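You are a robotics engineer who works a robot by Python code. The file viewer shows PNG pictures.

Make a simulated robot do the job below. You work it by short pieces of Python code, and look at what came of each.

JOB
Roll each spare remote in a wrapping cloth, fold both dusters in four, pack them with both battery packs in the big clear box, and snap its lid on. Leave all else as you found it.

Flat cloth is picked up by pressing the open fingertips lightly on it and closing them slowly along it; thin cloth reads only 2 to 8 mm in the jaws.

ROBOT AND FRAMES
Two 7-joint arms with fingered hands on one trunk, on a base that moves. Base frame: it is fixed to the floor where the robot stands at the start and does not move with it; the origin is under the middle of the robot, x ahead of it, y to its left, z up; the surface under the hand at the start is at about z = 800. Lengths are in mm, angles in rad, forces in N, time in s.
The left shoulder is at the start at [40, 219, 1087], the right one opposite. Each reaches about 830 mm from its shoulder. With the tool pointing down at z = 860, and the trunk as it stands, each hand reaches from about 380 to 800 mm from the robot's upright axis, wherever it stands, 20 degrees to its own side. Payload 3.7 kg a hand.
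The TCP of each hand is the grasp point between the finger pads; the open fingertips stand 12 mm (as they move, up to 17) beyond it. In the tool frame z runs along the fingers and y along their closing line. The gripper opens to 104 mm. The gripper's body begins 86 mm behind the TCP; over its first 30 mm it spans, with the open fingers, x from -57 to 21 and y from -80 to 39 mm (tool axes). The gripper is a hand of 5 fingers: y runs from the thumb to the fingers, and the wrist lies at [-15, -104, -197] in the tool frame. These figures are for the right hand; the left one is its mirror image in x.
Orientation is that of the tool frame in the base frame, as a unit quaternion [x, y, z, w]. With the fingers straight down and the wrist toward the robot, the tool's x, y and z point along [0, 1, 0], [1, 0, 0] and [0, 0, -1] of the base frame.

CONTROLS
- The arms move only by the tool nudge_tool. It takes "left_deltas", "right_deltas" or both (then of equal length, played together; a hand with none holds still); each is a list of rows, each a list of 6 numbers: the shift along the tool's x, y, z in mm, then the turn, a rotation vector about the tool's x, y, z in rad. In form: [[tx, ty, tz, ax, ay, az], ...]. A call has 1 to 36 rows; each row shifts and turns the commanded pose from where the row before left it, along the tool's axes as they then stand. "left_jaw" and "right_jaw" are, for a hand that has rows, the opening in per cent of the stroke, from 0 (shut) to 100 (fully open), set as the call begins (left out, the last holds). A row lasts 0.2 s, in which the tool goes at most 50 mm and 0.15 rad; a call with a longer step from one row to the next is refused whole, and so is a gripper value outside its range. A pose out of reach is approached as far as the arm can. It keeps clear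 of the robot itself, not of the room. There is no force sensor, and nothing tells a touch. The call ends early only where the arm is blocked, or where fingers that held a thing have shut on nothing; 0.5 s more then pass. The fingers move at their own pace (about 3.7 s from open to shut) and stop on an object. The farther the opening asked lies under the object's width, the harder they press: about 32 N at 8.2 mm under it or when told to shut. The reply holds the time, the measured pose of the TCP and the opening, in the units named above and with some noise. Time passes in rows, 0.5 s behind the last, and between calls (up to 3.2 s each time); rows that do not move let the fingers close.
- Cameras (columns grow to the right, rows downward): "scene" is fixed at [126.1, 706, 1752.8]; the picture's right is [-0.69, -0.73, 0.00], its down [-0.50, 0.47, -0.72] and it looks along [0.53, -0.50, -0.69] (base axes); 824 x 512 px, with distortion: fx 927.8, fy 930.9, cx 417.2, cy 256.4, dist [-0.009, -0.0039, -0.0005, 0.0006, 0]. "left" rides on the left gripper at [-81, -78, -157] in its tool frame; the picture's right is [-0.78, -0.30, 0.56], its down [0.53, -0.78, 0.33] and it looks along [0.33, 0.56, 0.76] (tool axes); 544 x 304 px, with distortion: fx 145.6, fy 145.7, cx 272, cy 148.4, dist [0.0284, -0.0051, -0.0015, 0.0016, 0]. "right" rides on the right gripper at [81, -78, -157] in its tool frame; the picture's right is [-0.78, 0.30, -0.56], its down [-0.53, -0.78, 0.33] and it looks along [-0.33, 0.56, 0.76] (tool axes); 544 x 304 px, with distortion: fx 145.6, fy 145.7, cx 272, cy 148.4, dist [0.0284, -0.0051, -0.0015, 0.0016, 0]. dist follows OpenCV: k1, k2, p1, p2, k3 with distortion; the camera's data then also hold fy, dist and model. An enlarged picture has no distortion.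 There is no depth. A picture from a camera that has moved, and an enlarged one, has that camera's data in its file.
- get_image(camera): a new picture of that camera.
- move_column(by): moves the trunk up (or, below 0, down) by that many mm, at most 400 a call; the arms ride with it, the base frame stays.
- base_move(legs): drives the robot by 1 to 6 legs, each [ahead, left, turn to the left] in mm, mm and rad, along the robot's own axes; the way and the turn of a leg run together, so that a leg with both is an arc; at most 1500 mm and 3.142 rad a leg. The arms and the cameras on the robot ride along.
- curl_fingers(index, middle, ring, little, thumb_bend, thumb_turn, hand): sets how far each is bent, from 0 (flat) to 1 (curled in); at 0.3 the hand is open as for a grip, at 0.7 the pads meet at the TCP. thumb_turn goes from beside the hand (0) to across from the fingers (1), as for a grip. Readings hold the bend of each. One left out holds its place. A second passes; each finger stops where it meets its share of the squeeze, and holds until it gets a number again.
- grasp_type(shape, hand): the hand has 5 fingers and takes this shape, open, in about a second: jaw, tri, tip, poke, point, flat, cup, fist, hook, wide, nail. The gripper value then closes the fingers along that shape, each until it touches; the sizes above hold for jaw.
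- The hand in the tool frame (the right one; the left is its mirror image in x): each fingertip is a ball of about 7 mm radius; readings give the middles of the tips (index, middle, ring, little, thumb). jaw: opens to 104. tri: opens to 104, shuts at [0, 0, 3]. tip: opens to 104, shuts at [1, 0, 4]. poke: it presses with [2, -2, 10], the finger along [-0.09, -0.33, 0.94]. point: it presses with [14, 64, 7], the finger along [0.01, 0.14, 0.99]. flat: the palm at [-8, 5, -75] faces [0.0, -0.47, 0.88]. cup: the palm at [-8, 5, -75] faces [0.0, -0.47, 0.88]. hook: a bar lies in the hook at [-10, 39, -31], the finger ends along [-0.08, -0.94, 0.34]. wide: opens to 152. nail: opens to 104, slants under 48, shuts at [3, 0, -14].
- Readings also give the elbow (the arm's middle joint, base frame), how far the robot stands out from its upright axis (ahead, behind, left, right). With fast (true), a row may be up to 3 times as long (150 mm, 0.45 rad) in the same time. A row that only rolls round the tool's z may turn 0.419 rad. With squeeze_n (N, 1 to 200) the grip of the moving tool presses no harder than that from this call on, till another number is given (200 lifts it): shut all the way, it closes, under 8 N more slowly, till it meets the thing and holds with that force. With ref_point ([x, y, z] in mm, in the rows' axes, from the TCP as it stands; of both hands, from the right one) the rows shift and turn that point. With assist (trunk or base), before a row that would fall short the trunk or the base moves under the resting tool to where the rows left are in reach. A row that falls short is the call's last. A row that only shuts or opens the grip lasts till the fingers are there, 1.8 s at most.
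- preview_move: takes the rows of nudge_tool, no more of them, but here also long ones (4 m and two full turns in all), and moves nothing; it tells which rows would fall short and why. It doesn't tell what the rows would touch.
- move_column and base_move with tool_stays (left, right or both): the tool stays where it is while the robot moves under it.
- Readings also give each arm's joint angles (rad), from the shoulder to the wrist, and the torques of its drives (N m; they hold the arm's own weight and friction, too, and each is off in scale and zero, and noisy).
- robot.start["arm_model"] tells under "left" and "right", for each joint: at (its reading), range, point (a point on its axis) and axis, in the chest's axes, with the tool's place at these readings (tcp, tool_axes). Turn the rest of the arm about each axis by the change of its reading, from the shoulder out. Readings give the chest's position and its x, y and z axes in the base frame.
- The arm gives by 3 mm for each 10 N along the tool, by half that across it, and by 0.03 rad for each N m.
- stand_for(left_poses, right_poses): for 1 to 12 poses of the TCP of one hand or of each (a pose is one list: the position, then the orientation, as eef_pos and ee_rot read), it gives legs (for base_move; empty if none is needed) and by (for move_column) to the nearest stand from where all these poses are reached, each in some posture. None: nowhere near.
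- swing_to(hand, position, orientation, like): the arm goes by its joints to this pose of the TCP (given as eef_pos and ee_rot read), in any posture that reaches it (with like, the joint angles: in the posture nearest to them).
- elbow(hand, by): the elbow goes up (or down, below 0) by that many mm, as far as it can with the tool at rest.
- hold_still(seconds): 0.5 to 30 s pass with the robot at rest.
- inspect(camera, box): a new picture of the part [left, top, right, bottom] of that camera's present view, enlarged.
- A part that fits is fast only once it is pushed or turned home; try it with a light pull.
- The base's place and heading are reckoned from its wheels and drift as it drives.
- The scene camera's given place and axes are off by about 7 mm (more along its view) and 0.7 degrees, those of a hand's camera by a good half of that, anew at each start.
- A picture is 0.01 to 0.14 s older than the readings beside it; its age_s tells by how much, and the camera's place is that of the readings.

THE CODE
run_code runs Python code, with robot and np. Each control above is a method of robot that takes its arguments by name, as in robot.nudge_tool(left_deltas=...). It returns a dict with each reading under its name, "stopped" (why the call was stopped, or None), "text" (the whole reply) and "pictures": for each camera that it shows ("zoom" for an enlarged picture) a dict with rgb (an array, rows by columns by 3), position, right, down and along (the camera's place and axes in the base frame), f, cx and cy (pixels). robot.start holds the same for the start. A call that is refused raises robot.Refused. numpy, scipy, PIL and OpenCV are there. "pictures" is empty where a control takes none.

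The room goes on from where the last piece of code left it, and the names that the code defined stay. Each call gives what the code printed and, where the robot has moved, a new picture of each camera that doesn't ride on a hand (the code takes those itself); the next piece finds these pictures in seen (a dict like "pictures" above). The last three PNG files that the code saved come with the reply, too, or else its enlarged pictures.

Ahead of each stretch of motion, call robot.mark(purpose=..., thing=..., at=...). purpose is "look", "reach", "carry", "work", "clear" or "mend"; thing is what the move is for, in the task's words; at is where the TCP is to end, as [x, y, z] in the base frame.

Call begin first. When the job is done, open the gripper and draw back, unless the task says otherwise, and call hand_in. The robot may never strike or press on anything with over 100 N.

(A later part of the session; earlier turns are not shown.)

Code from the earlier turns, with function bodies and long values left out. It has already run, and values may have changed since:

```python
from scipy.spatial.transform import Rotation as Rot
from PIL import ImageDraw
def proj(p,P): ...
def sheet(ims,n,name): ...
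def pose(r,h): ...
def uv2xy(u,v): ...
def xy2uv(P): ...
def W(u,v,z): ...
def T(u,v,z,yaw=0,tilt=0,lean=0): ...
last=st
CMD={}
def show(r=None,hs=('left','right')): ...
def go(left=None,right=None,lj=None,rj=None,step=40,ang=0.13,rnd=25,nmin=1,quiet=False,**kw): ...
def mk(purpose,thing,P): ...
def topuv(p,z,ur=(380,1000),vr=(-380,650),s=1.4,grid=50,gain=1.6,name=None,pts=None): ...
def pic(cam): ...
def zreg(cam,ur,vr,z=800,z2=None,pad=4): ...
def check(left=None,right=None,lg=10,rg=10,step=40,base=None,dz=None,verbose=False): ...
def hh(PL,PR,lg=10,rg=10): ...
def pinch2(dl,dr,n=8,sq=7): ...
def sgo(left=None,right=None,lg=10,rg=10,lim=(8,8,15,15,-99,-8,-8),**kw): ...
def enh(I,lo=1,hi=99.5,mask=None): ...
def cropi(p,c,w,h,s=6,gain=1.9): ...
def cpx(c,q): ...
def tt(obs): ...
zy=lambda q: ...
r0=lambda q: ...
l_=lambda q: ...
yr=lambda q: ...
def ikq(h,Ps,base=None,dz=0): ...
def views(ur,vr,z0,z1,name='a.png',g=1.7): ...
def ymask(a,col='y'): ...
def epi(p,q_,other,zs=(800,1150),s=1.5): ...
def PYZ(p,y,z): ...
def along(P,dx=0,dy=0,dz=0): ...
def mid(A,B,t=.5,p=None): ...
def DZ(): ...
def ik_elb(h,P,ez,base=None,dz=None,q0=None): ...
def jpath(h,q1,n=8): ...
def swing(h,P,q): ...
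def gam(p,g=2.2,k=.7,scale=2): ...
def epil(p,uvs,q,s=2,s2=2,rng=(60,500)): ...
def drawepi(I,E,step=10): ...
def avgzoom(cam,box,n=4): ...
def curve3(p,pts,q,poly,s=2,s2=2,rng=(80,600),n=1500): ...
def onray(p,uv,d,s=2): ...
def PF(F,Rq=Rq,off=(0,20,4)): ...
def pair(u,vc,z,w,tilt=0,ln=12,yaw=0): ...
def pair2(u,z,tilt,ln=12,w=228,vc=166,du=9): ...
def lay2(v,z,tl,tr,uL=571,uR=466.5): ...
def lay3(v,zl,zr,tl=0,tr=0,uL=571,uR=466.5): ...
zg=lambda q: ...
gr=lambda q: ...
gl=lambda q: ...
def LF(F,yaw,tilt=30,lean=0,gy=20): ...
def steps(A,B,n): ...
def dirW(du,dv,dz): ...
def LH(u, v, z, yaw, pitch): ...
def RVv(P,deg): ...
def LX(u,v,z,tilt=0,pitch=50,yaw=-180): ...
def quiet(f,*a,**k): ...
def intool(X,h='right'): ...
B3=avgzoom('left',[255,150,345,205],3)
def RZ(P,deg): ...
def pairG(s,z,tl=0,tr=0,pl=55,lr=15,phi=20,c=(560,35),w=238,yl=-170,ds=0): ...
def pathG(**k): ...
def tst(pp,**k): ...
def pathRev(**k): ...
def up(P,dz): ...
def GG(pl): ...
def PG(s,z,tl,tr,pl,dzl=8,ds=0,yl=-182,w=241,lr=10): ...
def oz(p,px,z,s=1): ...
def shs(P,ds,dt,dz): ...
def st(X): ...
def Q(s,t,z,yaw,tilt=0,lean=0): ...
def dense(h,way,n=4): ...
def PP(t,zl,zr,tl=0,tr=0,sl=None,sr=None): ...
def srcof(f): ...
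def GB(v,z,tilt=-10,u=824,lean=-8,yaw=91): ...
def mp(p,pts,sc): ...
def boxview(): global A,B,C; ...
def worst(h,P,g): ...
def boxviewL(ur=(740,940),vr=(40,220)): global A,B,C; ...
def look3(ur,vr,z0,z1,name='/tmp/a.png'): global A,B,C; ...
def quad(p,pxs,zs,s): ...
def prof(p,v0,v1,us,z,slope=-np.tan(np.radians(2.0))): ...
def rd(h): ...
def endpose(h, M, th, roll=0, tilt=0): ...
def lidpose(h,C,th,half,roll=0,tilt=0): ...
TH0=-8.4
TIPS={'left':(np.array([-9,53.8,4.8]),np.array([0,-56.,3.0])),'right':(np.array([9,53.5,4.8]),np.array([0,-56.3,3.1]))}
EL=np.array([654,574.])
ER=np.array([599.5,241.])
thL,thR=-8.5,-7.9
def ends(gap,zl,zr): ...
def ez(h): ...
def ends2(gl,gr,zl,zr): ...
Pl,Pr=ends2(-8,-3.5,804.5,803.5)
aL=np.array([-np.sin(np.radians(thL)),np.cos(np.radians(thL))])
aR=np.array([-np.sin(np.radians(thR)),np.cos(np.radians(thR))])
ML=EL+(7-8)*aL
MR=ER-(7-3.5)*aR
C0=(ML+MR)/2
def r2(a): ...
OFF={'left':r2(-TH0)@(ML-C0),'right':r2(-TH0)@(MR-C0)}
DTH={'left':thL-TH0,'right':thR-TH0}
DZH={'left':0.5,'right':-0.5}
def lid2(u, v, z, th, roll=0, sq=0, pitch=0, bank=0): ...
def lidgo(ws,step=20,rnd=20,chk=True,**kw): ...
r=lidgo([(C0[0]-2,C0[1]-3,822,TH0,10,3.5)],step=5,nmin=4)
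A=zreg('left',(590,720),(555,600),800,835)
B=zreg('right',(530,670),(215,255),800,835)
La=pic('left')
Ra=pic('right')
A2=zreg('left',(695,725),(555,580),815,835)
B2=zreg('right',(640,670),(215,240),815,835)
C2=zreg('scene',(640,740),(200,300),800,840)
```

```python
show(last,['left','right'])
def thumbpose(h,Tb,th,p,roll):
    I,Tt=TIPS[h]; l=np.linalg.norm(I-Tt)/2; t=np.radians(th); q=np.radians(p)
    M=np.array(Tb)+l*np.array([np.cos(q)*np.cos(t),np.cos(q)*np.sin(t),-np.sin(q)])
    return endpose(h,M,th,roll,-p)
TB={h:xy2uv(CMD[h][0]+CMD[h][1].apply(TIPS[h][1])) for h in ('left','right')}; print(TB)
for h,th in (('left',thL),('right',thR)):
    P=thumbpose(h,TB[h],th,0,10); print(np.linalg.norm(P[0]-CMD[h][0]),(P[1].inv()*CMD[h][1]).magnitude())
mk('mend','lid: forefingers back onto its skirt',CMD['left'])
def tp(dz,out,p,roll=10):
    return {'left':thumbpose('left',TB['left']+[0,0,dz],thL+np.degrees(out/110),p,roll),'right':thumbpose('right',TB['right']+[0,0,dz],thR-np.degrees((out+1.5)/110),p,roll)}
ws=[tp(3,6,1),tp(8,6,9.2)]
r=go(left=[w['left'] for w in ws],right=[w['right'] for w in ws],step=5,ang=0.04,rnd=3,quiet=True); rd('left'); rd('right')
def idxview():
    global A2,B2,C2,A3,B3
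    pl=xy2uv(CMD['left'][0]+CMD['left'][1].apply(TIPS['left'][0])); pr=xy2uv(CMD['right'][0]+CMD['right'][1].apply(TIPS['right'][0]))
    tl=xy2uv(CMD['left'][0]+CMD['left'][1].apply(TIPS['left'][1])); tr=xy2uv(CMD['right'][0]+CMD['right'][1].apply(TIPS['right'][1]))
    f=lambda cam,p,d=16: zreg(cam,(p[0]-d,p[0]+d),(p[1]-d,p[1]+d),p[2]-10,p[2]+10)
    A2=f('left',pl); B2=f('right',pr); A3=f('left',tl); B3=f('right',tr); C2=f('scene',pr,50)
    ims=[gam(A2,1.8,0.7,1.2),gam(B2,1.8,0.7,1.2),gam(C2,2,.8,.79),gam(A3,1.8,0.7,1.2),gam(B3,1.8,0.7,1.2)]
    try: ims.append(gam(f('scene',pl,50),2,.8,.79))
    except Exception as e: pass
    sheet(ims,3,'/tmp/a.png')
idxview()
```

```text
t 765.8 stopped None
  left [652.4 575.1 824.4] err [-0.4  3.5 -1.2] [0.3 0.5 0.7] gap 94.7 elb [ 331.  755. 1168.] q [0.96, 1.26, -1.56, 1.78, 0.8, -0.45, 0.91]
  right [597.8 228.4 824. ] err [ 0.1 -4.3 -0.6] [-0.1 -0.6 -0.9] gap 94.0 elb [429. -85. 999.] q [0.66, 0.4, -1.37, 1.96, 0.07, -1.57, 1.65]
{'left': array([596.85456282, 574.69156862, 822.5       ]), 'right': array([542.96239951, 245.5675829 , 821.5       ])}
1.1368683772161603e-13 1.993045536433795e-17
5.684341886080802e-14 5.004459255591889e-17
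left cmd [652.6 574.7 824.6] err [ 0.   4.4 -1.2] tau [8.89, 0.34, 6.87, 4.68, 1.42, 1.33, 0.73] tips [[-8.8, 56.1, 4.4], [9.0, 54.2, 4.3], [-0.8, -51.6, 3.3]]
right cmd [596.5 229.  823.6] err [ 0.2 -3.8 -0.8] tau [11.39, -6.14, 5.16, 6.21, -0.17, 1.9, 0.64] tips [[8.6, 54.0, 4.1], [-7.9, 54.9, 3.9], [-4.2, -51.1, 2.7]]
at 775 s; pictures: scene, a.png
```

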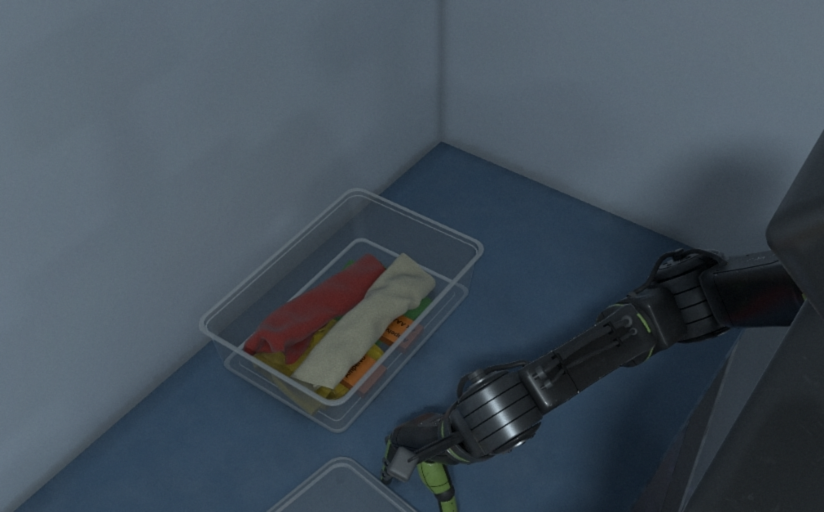

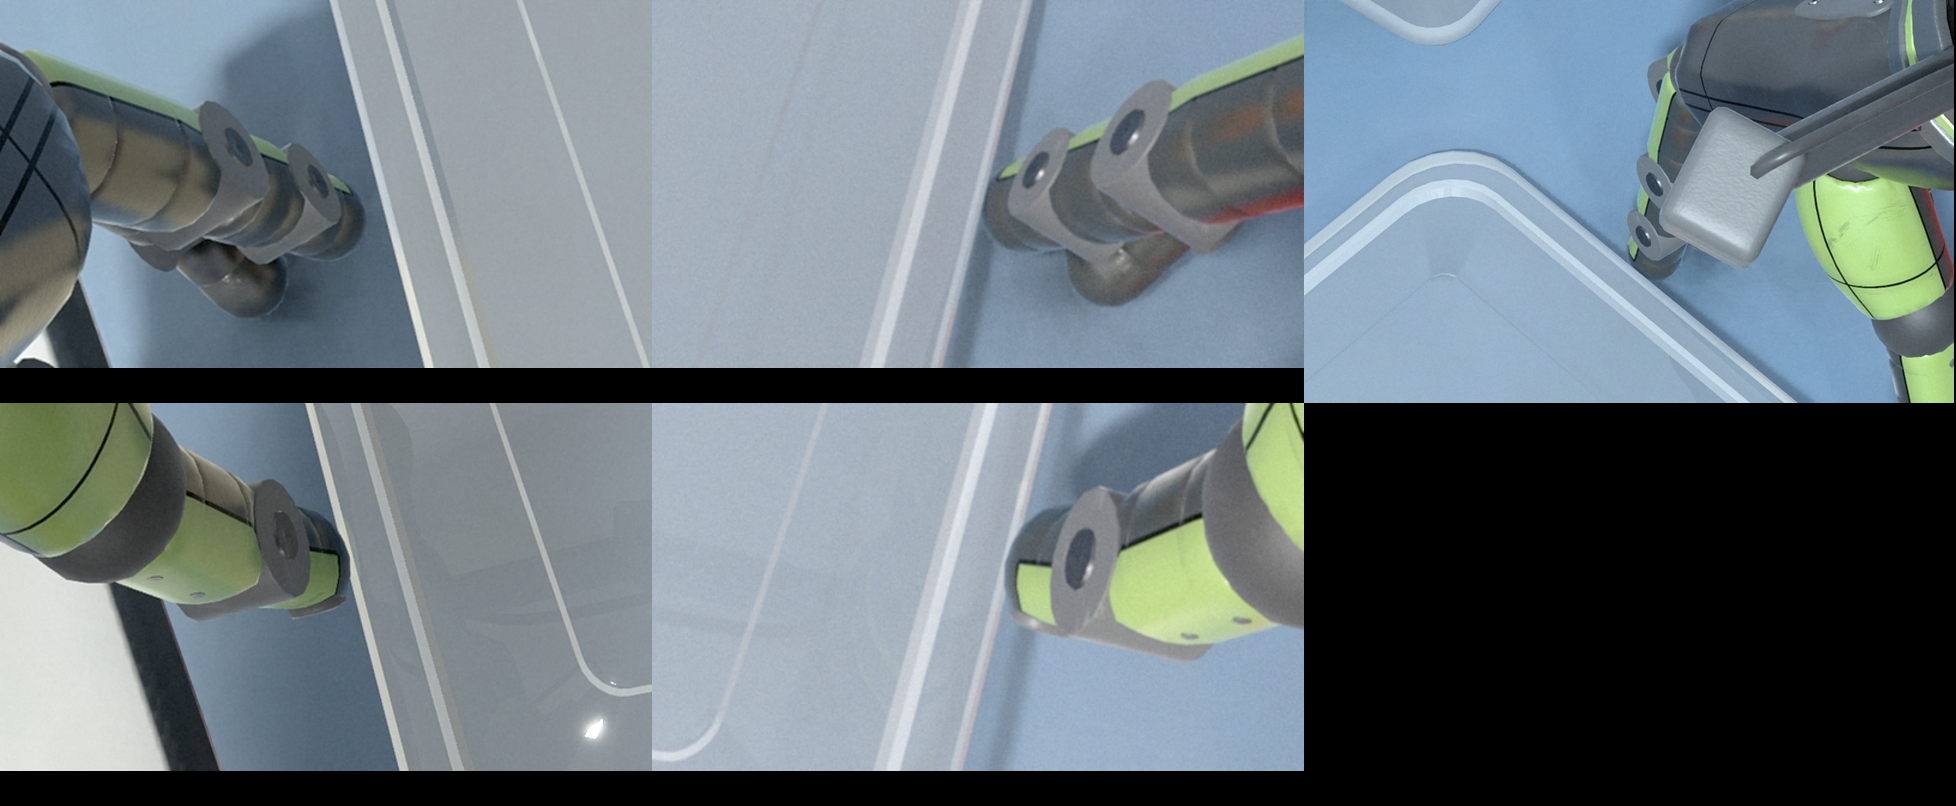

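```python
from scipy.optimize import least_squares
def lidR(x): return Rot.from_euler('z',x[3],degrees=True)*Rot.from_euler('y',x[4],degrees=True)*Rot.from_euler('x',x[5],degrees=True)
def UVW(P): 
    X,Y=uv2xy(P[:,0],P[:,1]); return np.c_[X,Y,P[:,2]]
def rect_pts(Wd,Ln,sides,n=24,m=26):
    out=[]
    for s in sides:
        if s in 'LR':
            t=np.linspace(-Wd/2+m,Wd/2-m,n); sg=1 if s=='L' else -1
            out+= [(a,sg*Ln/2,0,0,sg,0) for a in t]
        else:
            t=np.linspace(-Ln/2+m,Ln/2-m,n); sg=1 if s=='F' else -1
            out+= [(sg*Wd/2,a,0,sg,0,0) for a in t]
    return np.array(out,float)
def draw_rect(p,x,Wd=233,Ln=337,s=1.8,g=1.8,I=None,col=(255,0,0)):
    I=I or gam(p,g,.75,s); d=ImageDraw.Draw(I); M=rect_pts(Wd,Ln,'LRFN',14,20)
    px=proj(p,UVW(lidR(x).apply(M[:,:3])+x[:3]))
    for a in px:
        if np.isfinite(a).all(): d.ellipse([(a[0]+.5)*s-2,(a[1]+.5)*s-2,(a[0]+.5)*s+2,(a[1]+.5)*s+2],outline=col)
    return I
La=pic('left'); Ra=pic('right')
ZL=[zreg('left',(520,600),(500,590),810,845),zreg('left',(690,770),(490,570),800,820),zreg('left',(690,760),(280,450),800,820),zreg('left',(500,540),(400,500),820,850)]
ZR=[zreg('right',(480,560),(230,320),810,845),zreg('right',(650,730),(210,300),800,820),zreg('right',(700,770),(340,500),800,820),zreg('right',(490,530),(320,420),820,850)]
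x0=np.array([622,403,824,-8.4,8,0.])
sheet([draw_rect(p,x0,s=.9) for p in ZL+ZR],4,'/tmp/a.png')
```

```text
at 776 s; pictures: a.png
```

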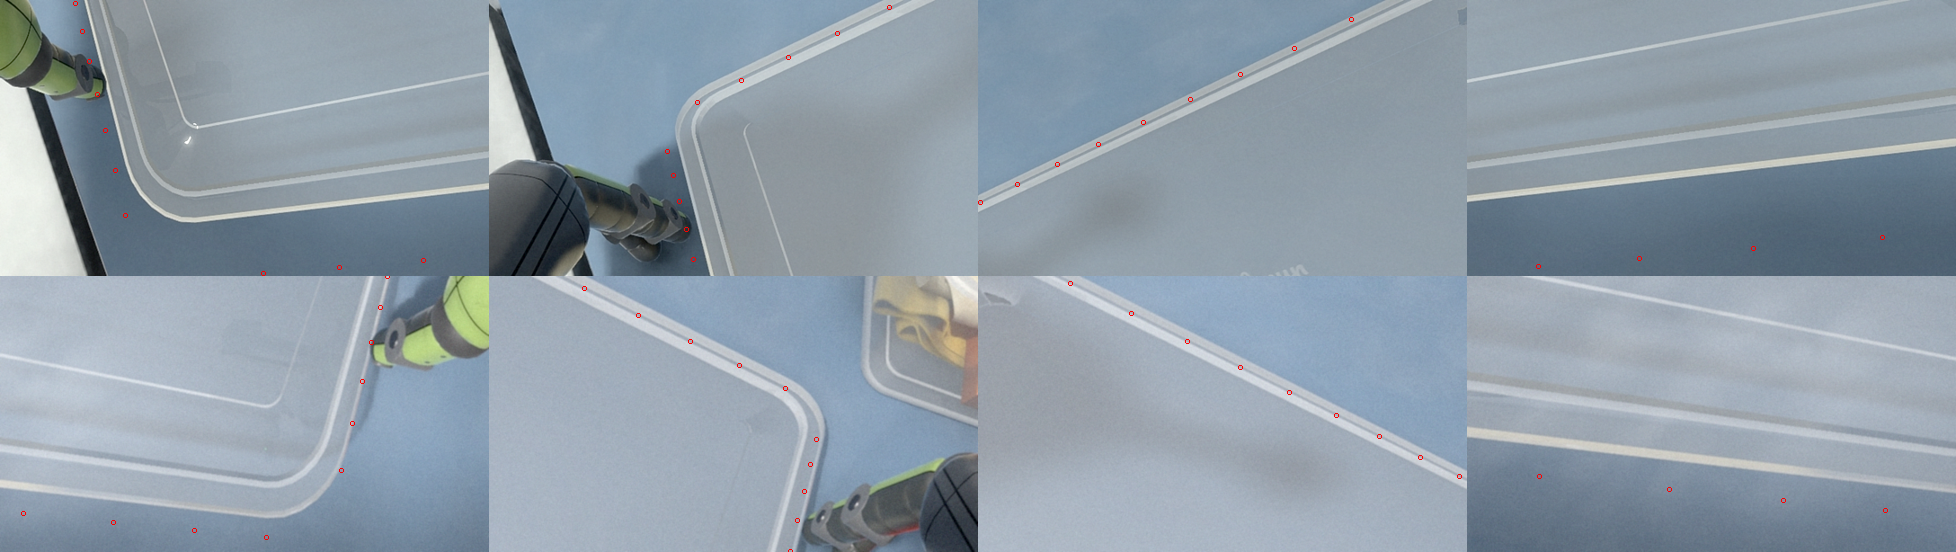

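```python
from scipy.ndimage import map_coordinates, gaussian_filter
def snap(p,pts,rad=5):
    pts=np.array(pts,float); d=pts[-1]-pts[0]; d/=np.linalg.norm(d); n=np.array([-d[1],d[0]])
    g=gaussian_filter(np.asarray(p['rgb'],float)[:,:,0],0.8); out=[]
    for t in np.linspace(0,1,9):
        c=pts[0]*(1-t)+pts[-1]*t; s=np.arange(-rad,rad+.01,.25)
        pr=np.mean([map_coordinates(g,[(c[1]+s*n[1]+k*d[1]),(c[0]+s*n[0]+k*d[0])],order=1,mode='nearest') for k in range(-4,5)],0)
        gr=np.abs(np.gradient(pr)); out.append(c+s[gr.argmax()]*n)
    return np.array(out)
def rays(p,px):
    px=np.array(px,float); d=np.c_[(px[:,0]-p['cx'])/p['f'],(px[:,1]-p['cy'])/p['f'],np.ones(len(px))]@np.array([p['right'],p['down'],p['along']])
    o=xy2uv(p['position']); e=xy2uv(p['position']+d)-o
    return o,e/np.linalg.norm(e,axis=1)[:,None]
def fitlid(obs,x0,Wd=233,Ln=337,fix=None):
    R_=[(rays(p,px),s) for p,px,s in obs]
    def res(x):
        R=lidR(x); out=[]
        for (o,e),s in R_:
            ol=R.inv().apply(o-x[:3]); el=R.inv().apply(e); q=ol+el*(-ol[2]/el[:,2])[:,None]
            out.append({'L':q[:,1]-Ln/2,'R':q[:,1]+Ln/2,'F':q[:,0]-Wd/2,'N':q[:,0]+Wd/2}[s])
        return np.concatenate(out)
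    f=least_squares(res,x0,loss='soft_l1',f_scale=.3); return f.x,np.sqrt(np.mean(f.fun**2))
def P9(k,pts): return [((a-489*(k%4))/.9,(b-276*(k//4))/.9) for a,b in pts]
Z8=ZL+ZR
raw=[(0,[(86,12),(97,50)],'L'),(0,[(116,120),(127,158)],'L'),(0,[(200,222),(480,189)],'N'),(1,[(678,145),(708,265)],'L'),(1,[(712,84),(880,7)],'F'),(2,[(985,193),(1385,3)],'F'),(3,[(1470,202),(1950,146)],'N'),
(4,[(389,280),(379,315)],'R'),(4,[(358,400),(345,455)],'R'),(4,[(5,489),(255,517)],'N'),(5,[(580,279),(785,380)],'F'),(5,[(823,440),(813,490)],'R'),(6,[(1080,279),(1460,468)],'F'),(7,[(1470,437),(1950,492)],'N')]
obs=[(Z8[k],snap(Z8[k],P9(k,pts),4),s) for k,pts,s in raw]
for Wd in (228,233,238):
  for nm,o in (('left',obs[:7]),('right',obs[7:])):
    x,e=fitlid(o,x0,Wd); R=lidR(x); out=[]
    t=np.array(last[nm+'_fingertips']); Pm=pose(last,nm)
    for i in (0,4):
        out.append(R.inv().apply(xy2uv(Pm[0]+Pm[1].apply(t[i]))-x[:3]).round(1).tolist())
    print(Wd,nm,x.round(1),round(e,2),'index,thumb in lid frame',out)
```

```text
228 left [ 6.285e+02  3.981e+02  8.168e+02 -9.200e+00  5.400e+00  4.000e-01] 0.9 index,thumb in lid frame [[50.8, 180.9, -1.6], [-56.8, 174.0, 5.2]]
228 right [623.8 401.6 825.8  -8.6   5.5  -0. ] 0.6 index,thumb in lid frame [[54.3, -176.2, -9.1], [-51.4, -175.7, -3.2]]
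233 left [ 6.297e+02  3.990e+02  8.127e+02 -9.200e+00  5.400e+00  4.000e-01] 0.92 index,thumb in lid frame [[49.4, 179.9, 2.4], [-58.2, 173.0, 9.1]]
233 right [624.6 400.3 821.9  -8.6   5.5  -0. ] 0.62 index,thumb in lid frame [[53.0, -175.0, -5.4], [-52.7, -174.5, 0.6]]
238 left [ 6.308e+02  3.999e+02  8.087e+02 -9.200e+00  5.400e+00  4.000e-01] 0.94 index,thumb in lid frame [[48.0, 178.8, 6.3], [-59.5, 171.9, 13.0]]
238 right [625.3 399.1 818.1  -8.6   5.5  -0. ] 0.63 index,thumb in lid frame [[51.7, -173.9, -1.7], [-54.0, -173.4, 4.3]]
at 776 s; pictures: none, as the robot has not moved
```

```python
def tp2(dz,outL,outR,p,roll=10,sq=0):
    return {'left':thumbpose('left',TB['left']+[-sq*aL[0],-sq*aL[1],dz],thL+np.degrees(outL/110),p,roll),'right':thumbpose('right',TB['right']+[sq*aR[0],sq*aR[1],dz],thR-np.degrees(outR/110),p,roll)}
w=tp2(8,-3.5,2.5,9.6)
r=go(left=[w['left']],right=[w['right']],step=5,ang=0.04,nmin=3,quiet=True); rd('left'); rd('right'); show(r,['left','right'])
idxview()
```

```text
left cmd [652.4 569.8 824.2] err [ 0.9  5.2 -0.8] tau [8.35, -0.81, 6.8, 5.53, 1.77, 1.44, 0.54] tips [[-6.9, 54.6, 3.7], [8.6, 55.0, 3.6], [-0.8, -51.6, 3.3]]
right cmd [597.2 231.5 823.2] err [ 0.8 -5.4 -0.6] tau [11.58, -7.05, 4.57, 6.11, -0.17, 2.36, 0.58] tips [[6.9, 52.7, 5.3], [-7.9, 54.9, 3.9], [-2.9, -52.1, 2.6]]
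t 777.2 stopped None
  left [653.3 575.1 823.4] err [ 0.9  5.2 -0.8] [-0.1  0.4 -0.3] gap 92.9 elb [ 353.  747. 1166.] q [1.05, 1.2, -1.58, 1.7, 1.12, -0.63, 0.65]
  right [598.  226.1 822.6] err [ 0.8 -5.4 -0.6] [-0.3 -0.7  0. ] gap 92.1 elb [ 435.  -82. 1002.] q [0.68, 0.39, -1.28, 1.92, 0.28, -1.59, 1.61]
at 777 s; pictures: scene, a.png
```

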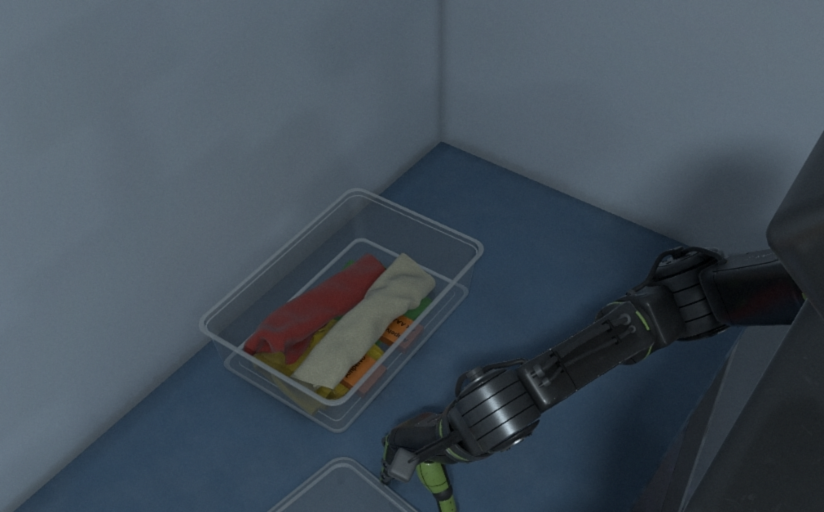

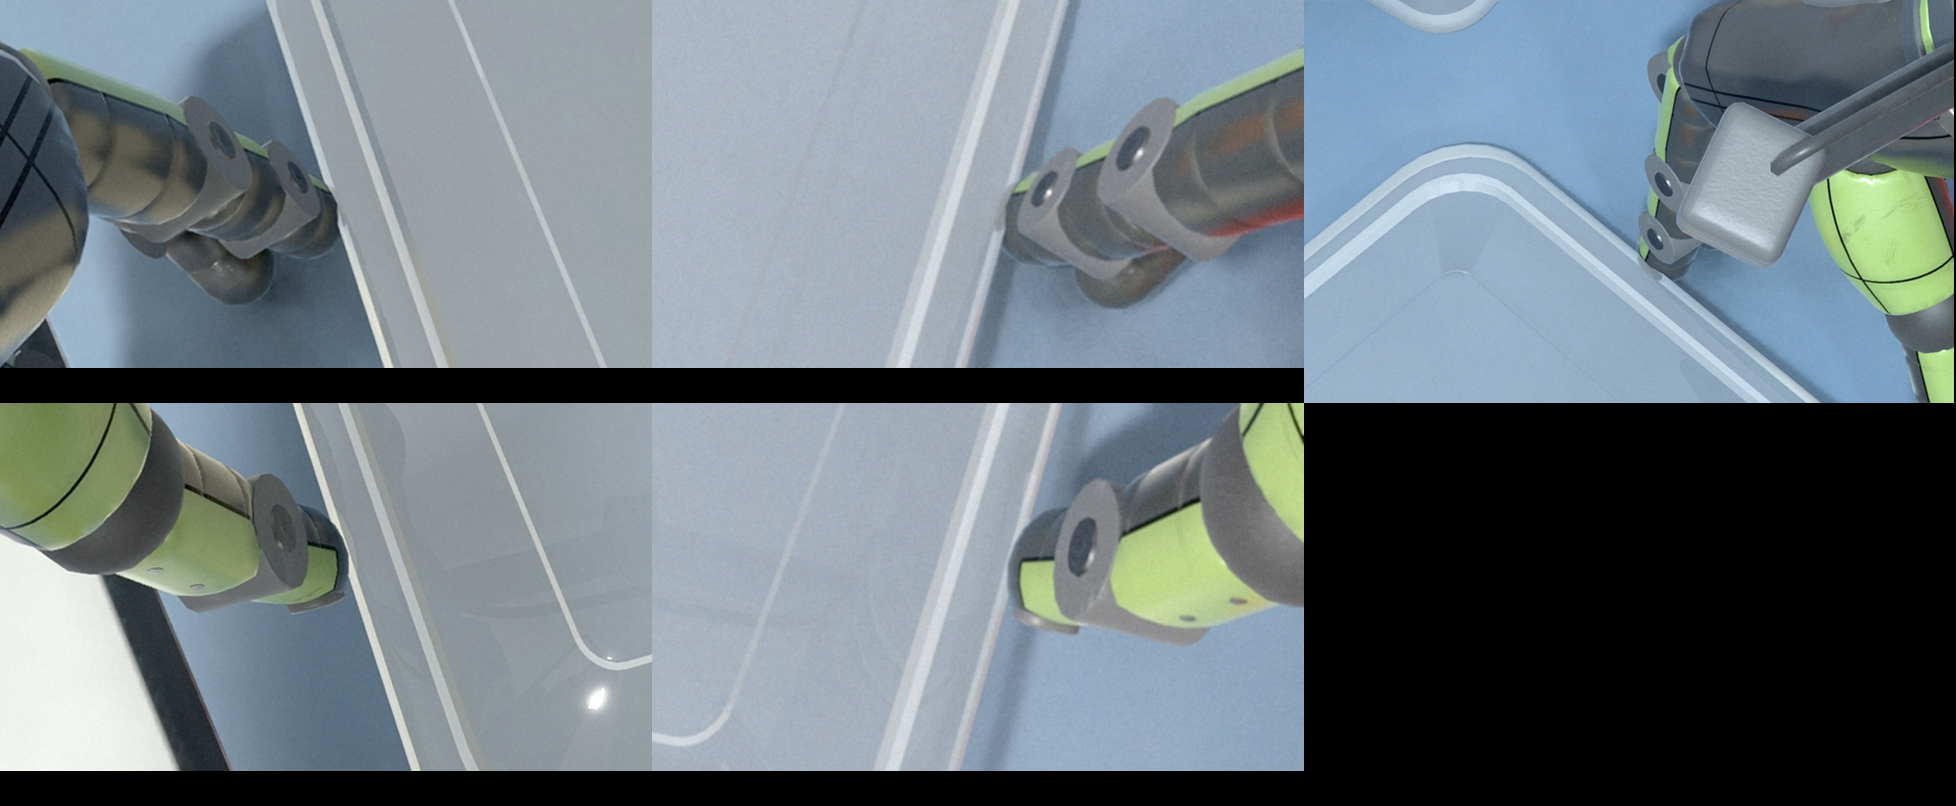

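```python
ws=[tp2(9,-3.5,2.5,6.5,16),tp2(12,-3.5,2.5,3.5,28)]
res=check(left=[w['left'] for w in ws],right=[w['right'] for w in ws],lg=96,rg=96)
r=go(left=[w['left'] for w in ws],right=[w['right'] for w in ws],step=8,ang=0.05,rnd=5,quiet=True); rd('left'); rd('right'); show(r,['left','right'])
idxview()
ZL=[zreg('left',(520,600),(500,590),820,845),zreg('left',(690,770),(490,570),820,840),zreg('left',(690,760),(280,450),820,840),zreg('left',(500,540),(400,500),820,850)]
ZR=[zreg('right',(480,560),(230,320),820,845),zreg('right',(650,730),(210,300),820,840),zreg('right',(700,770),(340,500),820,840),zreg('right',(490,530),(320,420),820,850)]
xl=np.array([629,399,824,-9.2,0,0.]); xr=np.array([624,400,833,-8.6,0,0.])
sheet([draw_rect(p,xl,s=.9) for p in ZL]+[draw_rect(p,xr,s=.9) for p in ZR],4,'/tmp/b.png')
```

```text
min: hands 200 box 65 wallR 187 wallB 244 table 58 ikL -0 ikR -0 rows [0, 3, 3, 0, 3, 2, 2] of 4
STOPPED stopped in row 4 (left hand): the held thing left the tool; the commanded pose is now the measured one
time_s: 779.2
left_eef_pos: [543.3, 684.7, 826.4]
left_ee_rot: [0.664, 0.734, -0.133, 0.054]
left_finger_gap: 90.7
left_shape: tri
left_bend: [0.33, 0.33, 0.95, 0.96, 0.38, 0.97]
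left_fingertips: [[-11.9, 54.8, 4.7], [8.6, 55.0, 3.6], [26.0, -7.3, -55.7], [36.9, -7.5, -62.0], [-2.9, -51.9, 2.7]]
left_joint angles: [1.021, 1.241, -1.566, 1.665, 1.323, -0.503, 0.492]
left_joint torques: [8.17, 2.44, 6.76, 3.21, 0.98, 0.88, 0.15]
left_elbow: [205.9, 800.0, 1168.9]
right_eef_pos: [549.7, 322.2, 824.3]
right_ee_rot: [0.728, 0.671, 0.053, -0.13]
right_finger_gap: 90.7
right_shape: tri
right_bend: [0
t 779.2 stopped stopped in row 4 (left hand): the held thing left the tool; the commanded pose is now the measured one
  left [653.9 580.  826.4] err [ 1.2  9.5 -6. ] [ 1.9 12.7 -1.3] gap 90.7 elb [ 342.  752. 1169.] q [1.02, 1.24, -1.57, 1.66, 1.32, -0.5, 0.49]
  right [597.3 221.9 824.3] err [-0.  -8.9 -7.1] [  1.7 -13.    0.7] gap 90.7 elb [ 418. -103.  999.] q [0.62, 0.46, -1.27, 1.98, 0.2, -1.48, 1.66]
left cmd [653.9 580.  826.4] err [0. 0. 0.] tau [8.17, 2.44, 6.76, 3.21, 0.98, 0.88, 0.15] tips [[-11.9, 54.8, 4.7], [8.6, 55.0, 3.6], [-2.9, -51.9, 2.7]]
right cmd [597.3 221.9 824.3] err [0. 0. 0.] tau [11.37, -3.61, 4.33, 5.41, -0.51, 1.37, 0.33] tips [[11.0, 55.3, 3.4], [-7.9, 54.9, 3.9], [1.0, -53.0, 3.0]]
t 779.2 stopped stopped in row 4 (left hand): the held thing left the tool; the commanded pose is now the measured one
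  left [653.9 580.  826.4] err [0. 0. 0.] [0. 0. 0.] gap 90.7 elb [ 342.  752. 1169.] q [1.02, 1.24, -1.57, 1.66, 1.32, -0.5, 0.49]
  right [597.3 221.9 824.3] err [0. 0. 0.] [0. 0. 0.] gap 90.7 elb [ 418. -103.  999.] q [0.62, 0.46, -1.27, 1.98, 0.2, -1.48, 1.66]
at 779 s; pictures: scene, a.png, b.png
```

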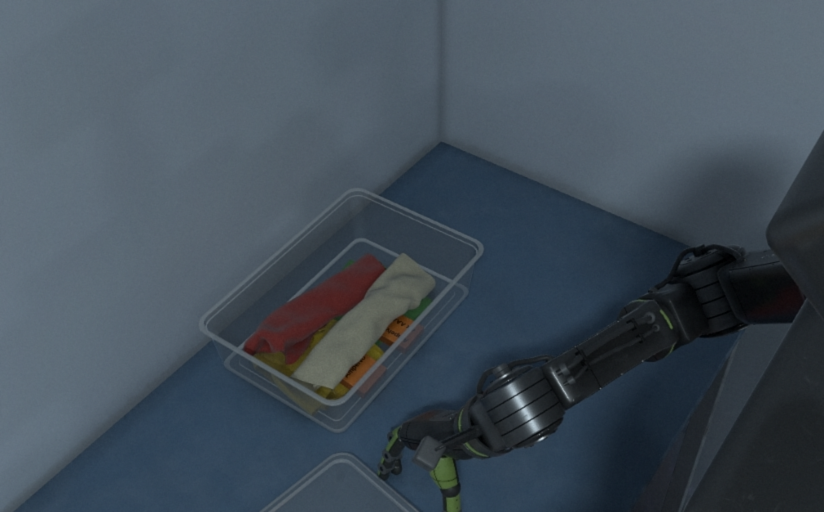

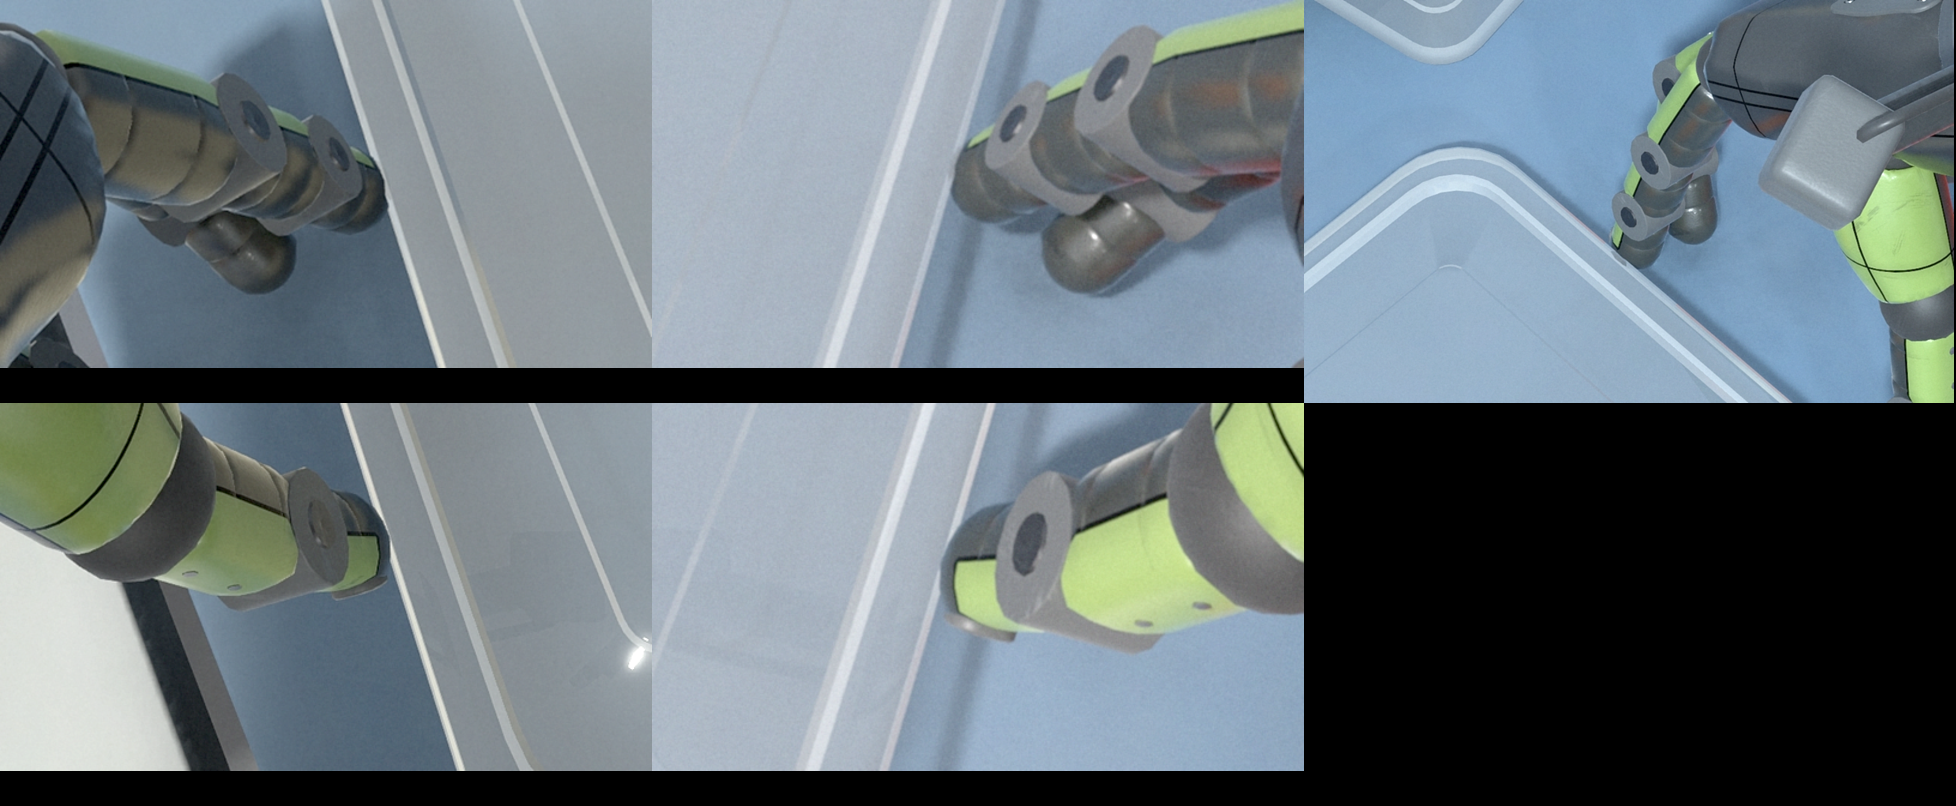

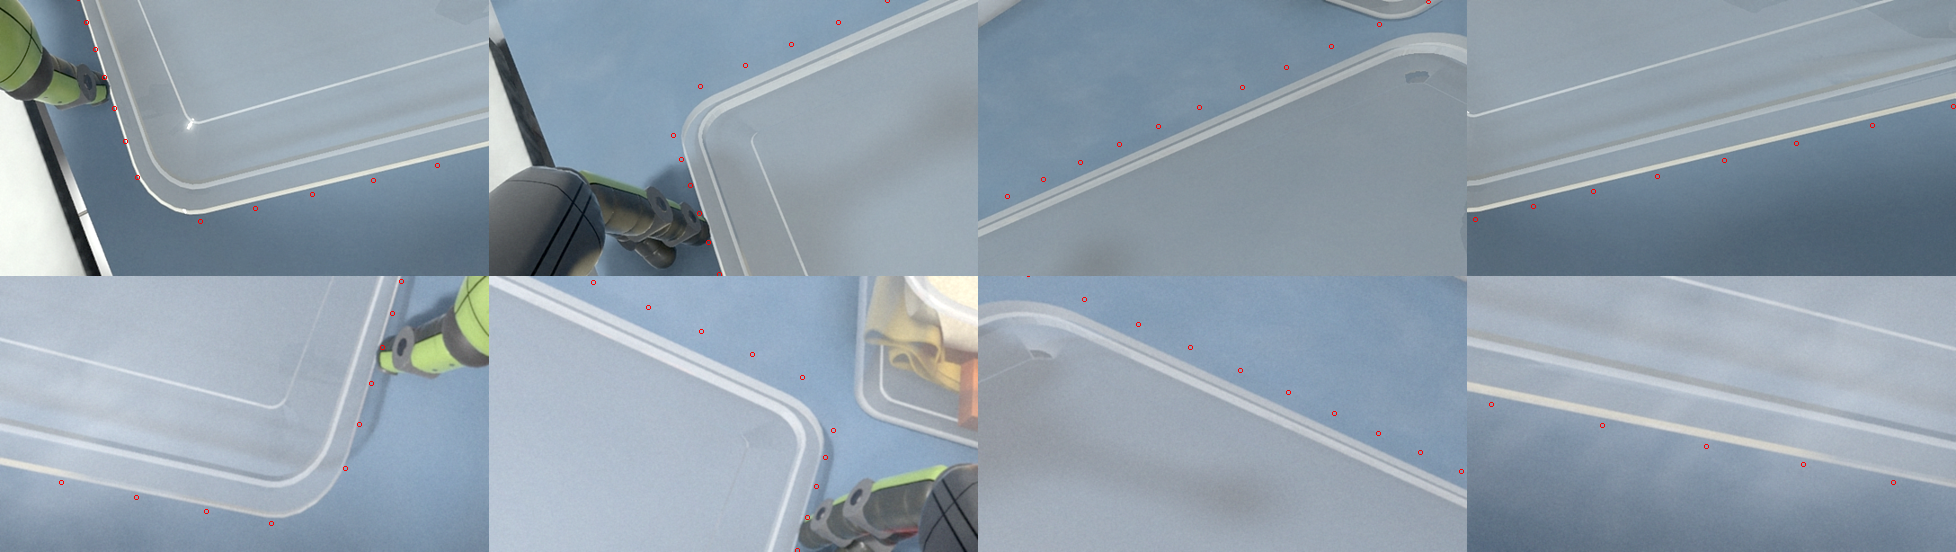

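```python
print(last['text'][:200]); print(last['left_ee_rot'],last['right_ee_rot'])
Z8=ZL+ZR
raw=[(0,[(84,5),(102,62)],'L'),(0,[(117,118),(135,172)],'L'),(0,[(205,213),(485,147)],'N'),(1,[(684,152),(701,203)],'L'),(1,[(722,94),(930,4)],'F'),(2,[(982,220),(1380,46)],'F'),(3,[(1480,211),(1950,97)],'N'),
(4,[(398,280),(388,318)],'R'),(4,[(364,400),(346,460)],'R'),(4,[(5,467),(255,516)],'N'),(5,[(530,280),(780,393)],'F'),(5,[(823,450),(808,510)],'R'),(6,[(1090,313),(1460,488)],'F'),(7,[(1472,392),(1950,486)],'N')]
obs=[(Z8[k],snap(Z8[k],P9(k,pts),4),s) for k,pts,s in raw]
WDS={'left':225,'right':237}
def report(nm,x):
    R=lidR(x); t=np.array(last[nm+'_fingertips']); Pm=pose(last,nm)
    return [R.inv().apply(xy2uv(Pm[0]+Pm[1].apply(t[i]))-x[:3]).round(1).tolist() for i in (0,4)]
XL={}
for nm,o in (('left',obs[:7]),('right',obs[7:])):
    x,e=fitlid(o,x0,WDS[nm]); XL[nm]=x
    print(nm,x.round(1),round(e,2),'index,thumb in lid frame',report(nm,x))
for h in ('left','right'):
    Pm=pose(last,h); I,Tt=TIPS[h]; a=xy2uv(Pm[0]+Pm[1].apply(I)); b=xy2uv(Pm[0]+Pm[1].apply(Tt)); d=a-b
    zax=xy2uv(Pm[0]+Pm[1].apply([0,0,1]))-xy2uv(Pm[0])
    print(h,'index',a.round(1),'thumb',b.round(1),'heading',np.degrees(np.arctan2(d[1],d[0])).round(1),'pitch',np.degrees(-np.arcsin(d[2]/np.linalg.norm(d))).round(1),'z axis',zax.round(2))
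```

```text
time_s: 779.2
left_eef_pos: [543.3, 684.7, 826.4]
left_ee_rot: [0.664, 0.734, -0.133, 0.054]
left_finger_gap: 90.7
left_shape: tri
left_bend: [0.33, 0.33, 0.95, 0.96, 0.38, 0.97]
left_fingertips: [[-1
[0.664, 0.734, -0.133, 0.054] [0.728, 0.671, 0.053, -0.13]
left [ 6.278e+02  3.981e+02  8.228e+02 -9.500e+00  2.600e+00  7.000e-01] 0.61 index,thumb in lid frame [[50.8, 175.1, -4.5], [-56.0, 176.4, 3.3]]
right [ 6.263e+02  3.987e+02  8.237e+02 -8.800e+00  3.400e+00  4.000e-01] 0.14 index,thumb in lid frame [[54.3, -172.5, -2.0], [-54.4, -172.9, 2.3]]
left index [705.9 565.3 817.5] thumb [598.2 584.3 830.4] heading -10.0 pitch 6.8 z axis [-0.14 -0.25 -0.96]
right index [651.  218.9 815.6] thumb [542.8 236.  828. ] heading -9.0 pitch 6.4 z axis [-0.05  0.27 -0.96]
at 779 s; pictures: none, as the robot has not moved
```

```python
w=tp2(1.5,-3.5,2.5,-7.9,20)
w1=tp2(7,-3.5,2.5,5,16)
res=check(left=[w1['left'],w['left']],right=[w1['right'],w['right']],lg=96,rg=96)
r=go(left=[w1['left'],w['left']],right=[w1['right'],w['right']],step=8,ang=0.05,rnd=4,quiet=True); rd('left'); rd('right'); show(r,['left','right'])
def lidzooms(c):
    u,v,z=c
    ZL=[zreg('left',(u-110,u-30),(v+100,v+190),z-12,z+12),zreg('left',(u+60,u+140),(v+90,v+170),z-10,z+10),zreg('left',(u+60,u+130),(v-120,v+50),z-10,z+10),zreg('left',(u-130,u-90),(v,v+100),z-12,z+12)]
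    ZR=[zreg('right',(u-145,u-65),(v-170,v-80),z-12,z+12),zreg('right',(u+25,u+105),(v-190,v-100),z-10,z+10),zreg('right',(u+75,u+145),(v-60,v+100),z-10,z+10),zreg('right',(u-135,u-95),(v-80,v+20),z-12,z+12)]
    return ZL,ZR
ZL,ZR=lidzooms((626,399,830))
xl=np.array([626,398,831,-9.5,-11.5,0.]); xr=np.array([625,399,831,-8.8,-11.5,0.])
sheet([draw_rect(p,xl,225,s=.9) for p in ZL]+[draw_rect(p,xr,237,s=.9) for p in ZR],4,'/tmp/b.png')
idxview()
```

```text
min: hands 224 box 66 wallR 207 wallB 244 table 50 ikL -0 ikR -0 rows [0, 0, 3, 0, 3, 1, 2] of 4
left cmd [651.9 570.4 833.8] err [1.3 5.9 0.2] tau [6.52, -1.45, 5.63, 8.26, 0.63, 1.64, 0.13] tips [[-8.0, 52.9, 4.6], [8.6, 55.0, 3.6], [2.0, -52.0, 3.1]]
right cmd [596.6 231.1 832.8] err [-0.1 -4.2 -0. ] tau [10.5, -7.63, 3.26, 7.58, -0.41, 3.23, 0.14] tips [[9.1, 57.6, 2.6], [-7.9, 54.9, 3.9], [-3.7, -52.4, 2.2]]
t 781.3 stopped None
  left [653.2 576.3 834. ] err [1.3 5.9 0.2] [-0.1  0.5 -0.8] gap 91.8 elb [ 313.  761. 1171.] q [0.88, 1.32, -1.54, 1.72, 1.18, -0.14, 0.58]
  right [596.5 227.  832.8] err [-0.1 -4.2 -0. ] [ 0.  -0.3  0.7] gap 87.0 elb [ 394. -110.  986.] q [0.54, 0.48, -1.35, 2.05, -0.17, -1.42, 1.78]
at 782 s; pictures: scene, b.png, a.png
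```

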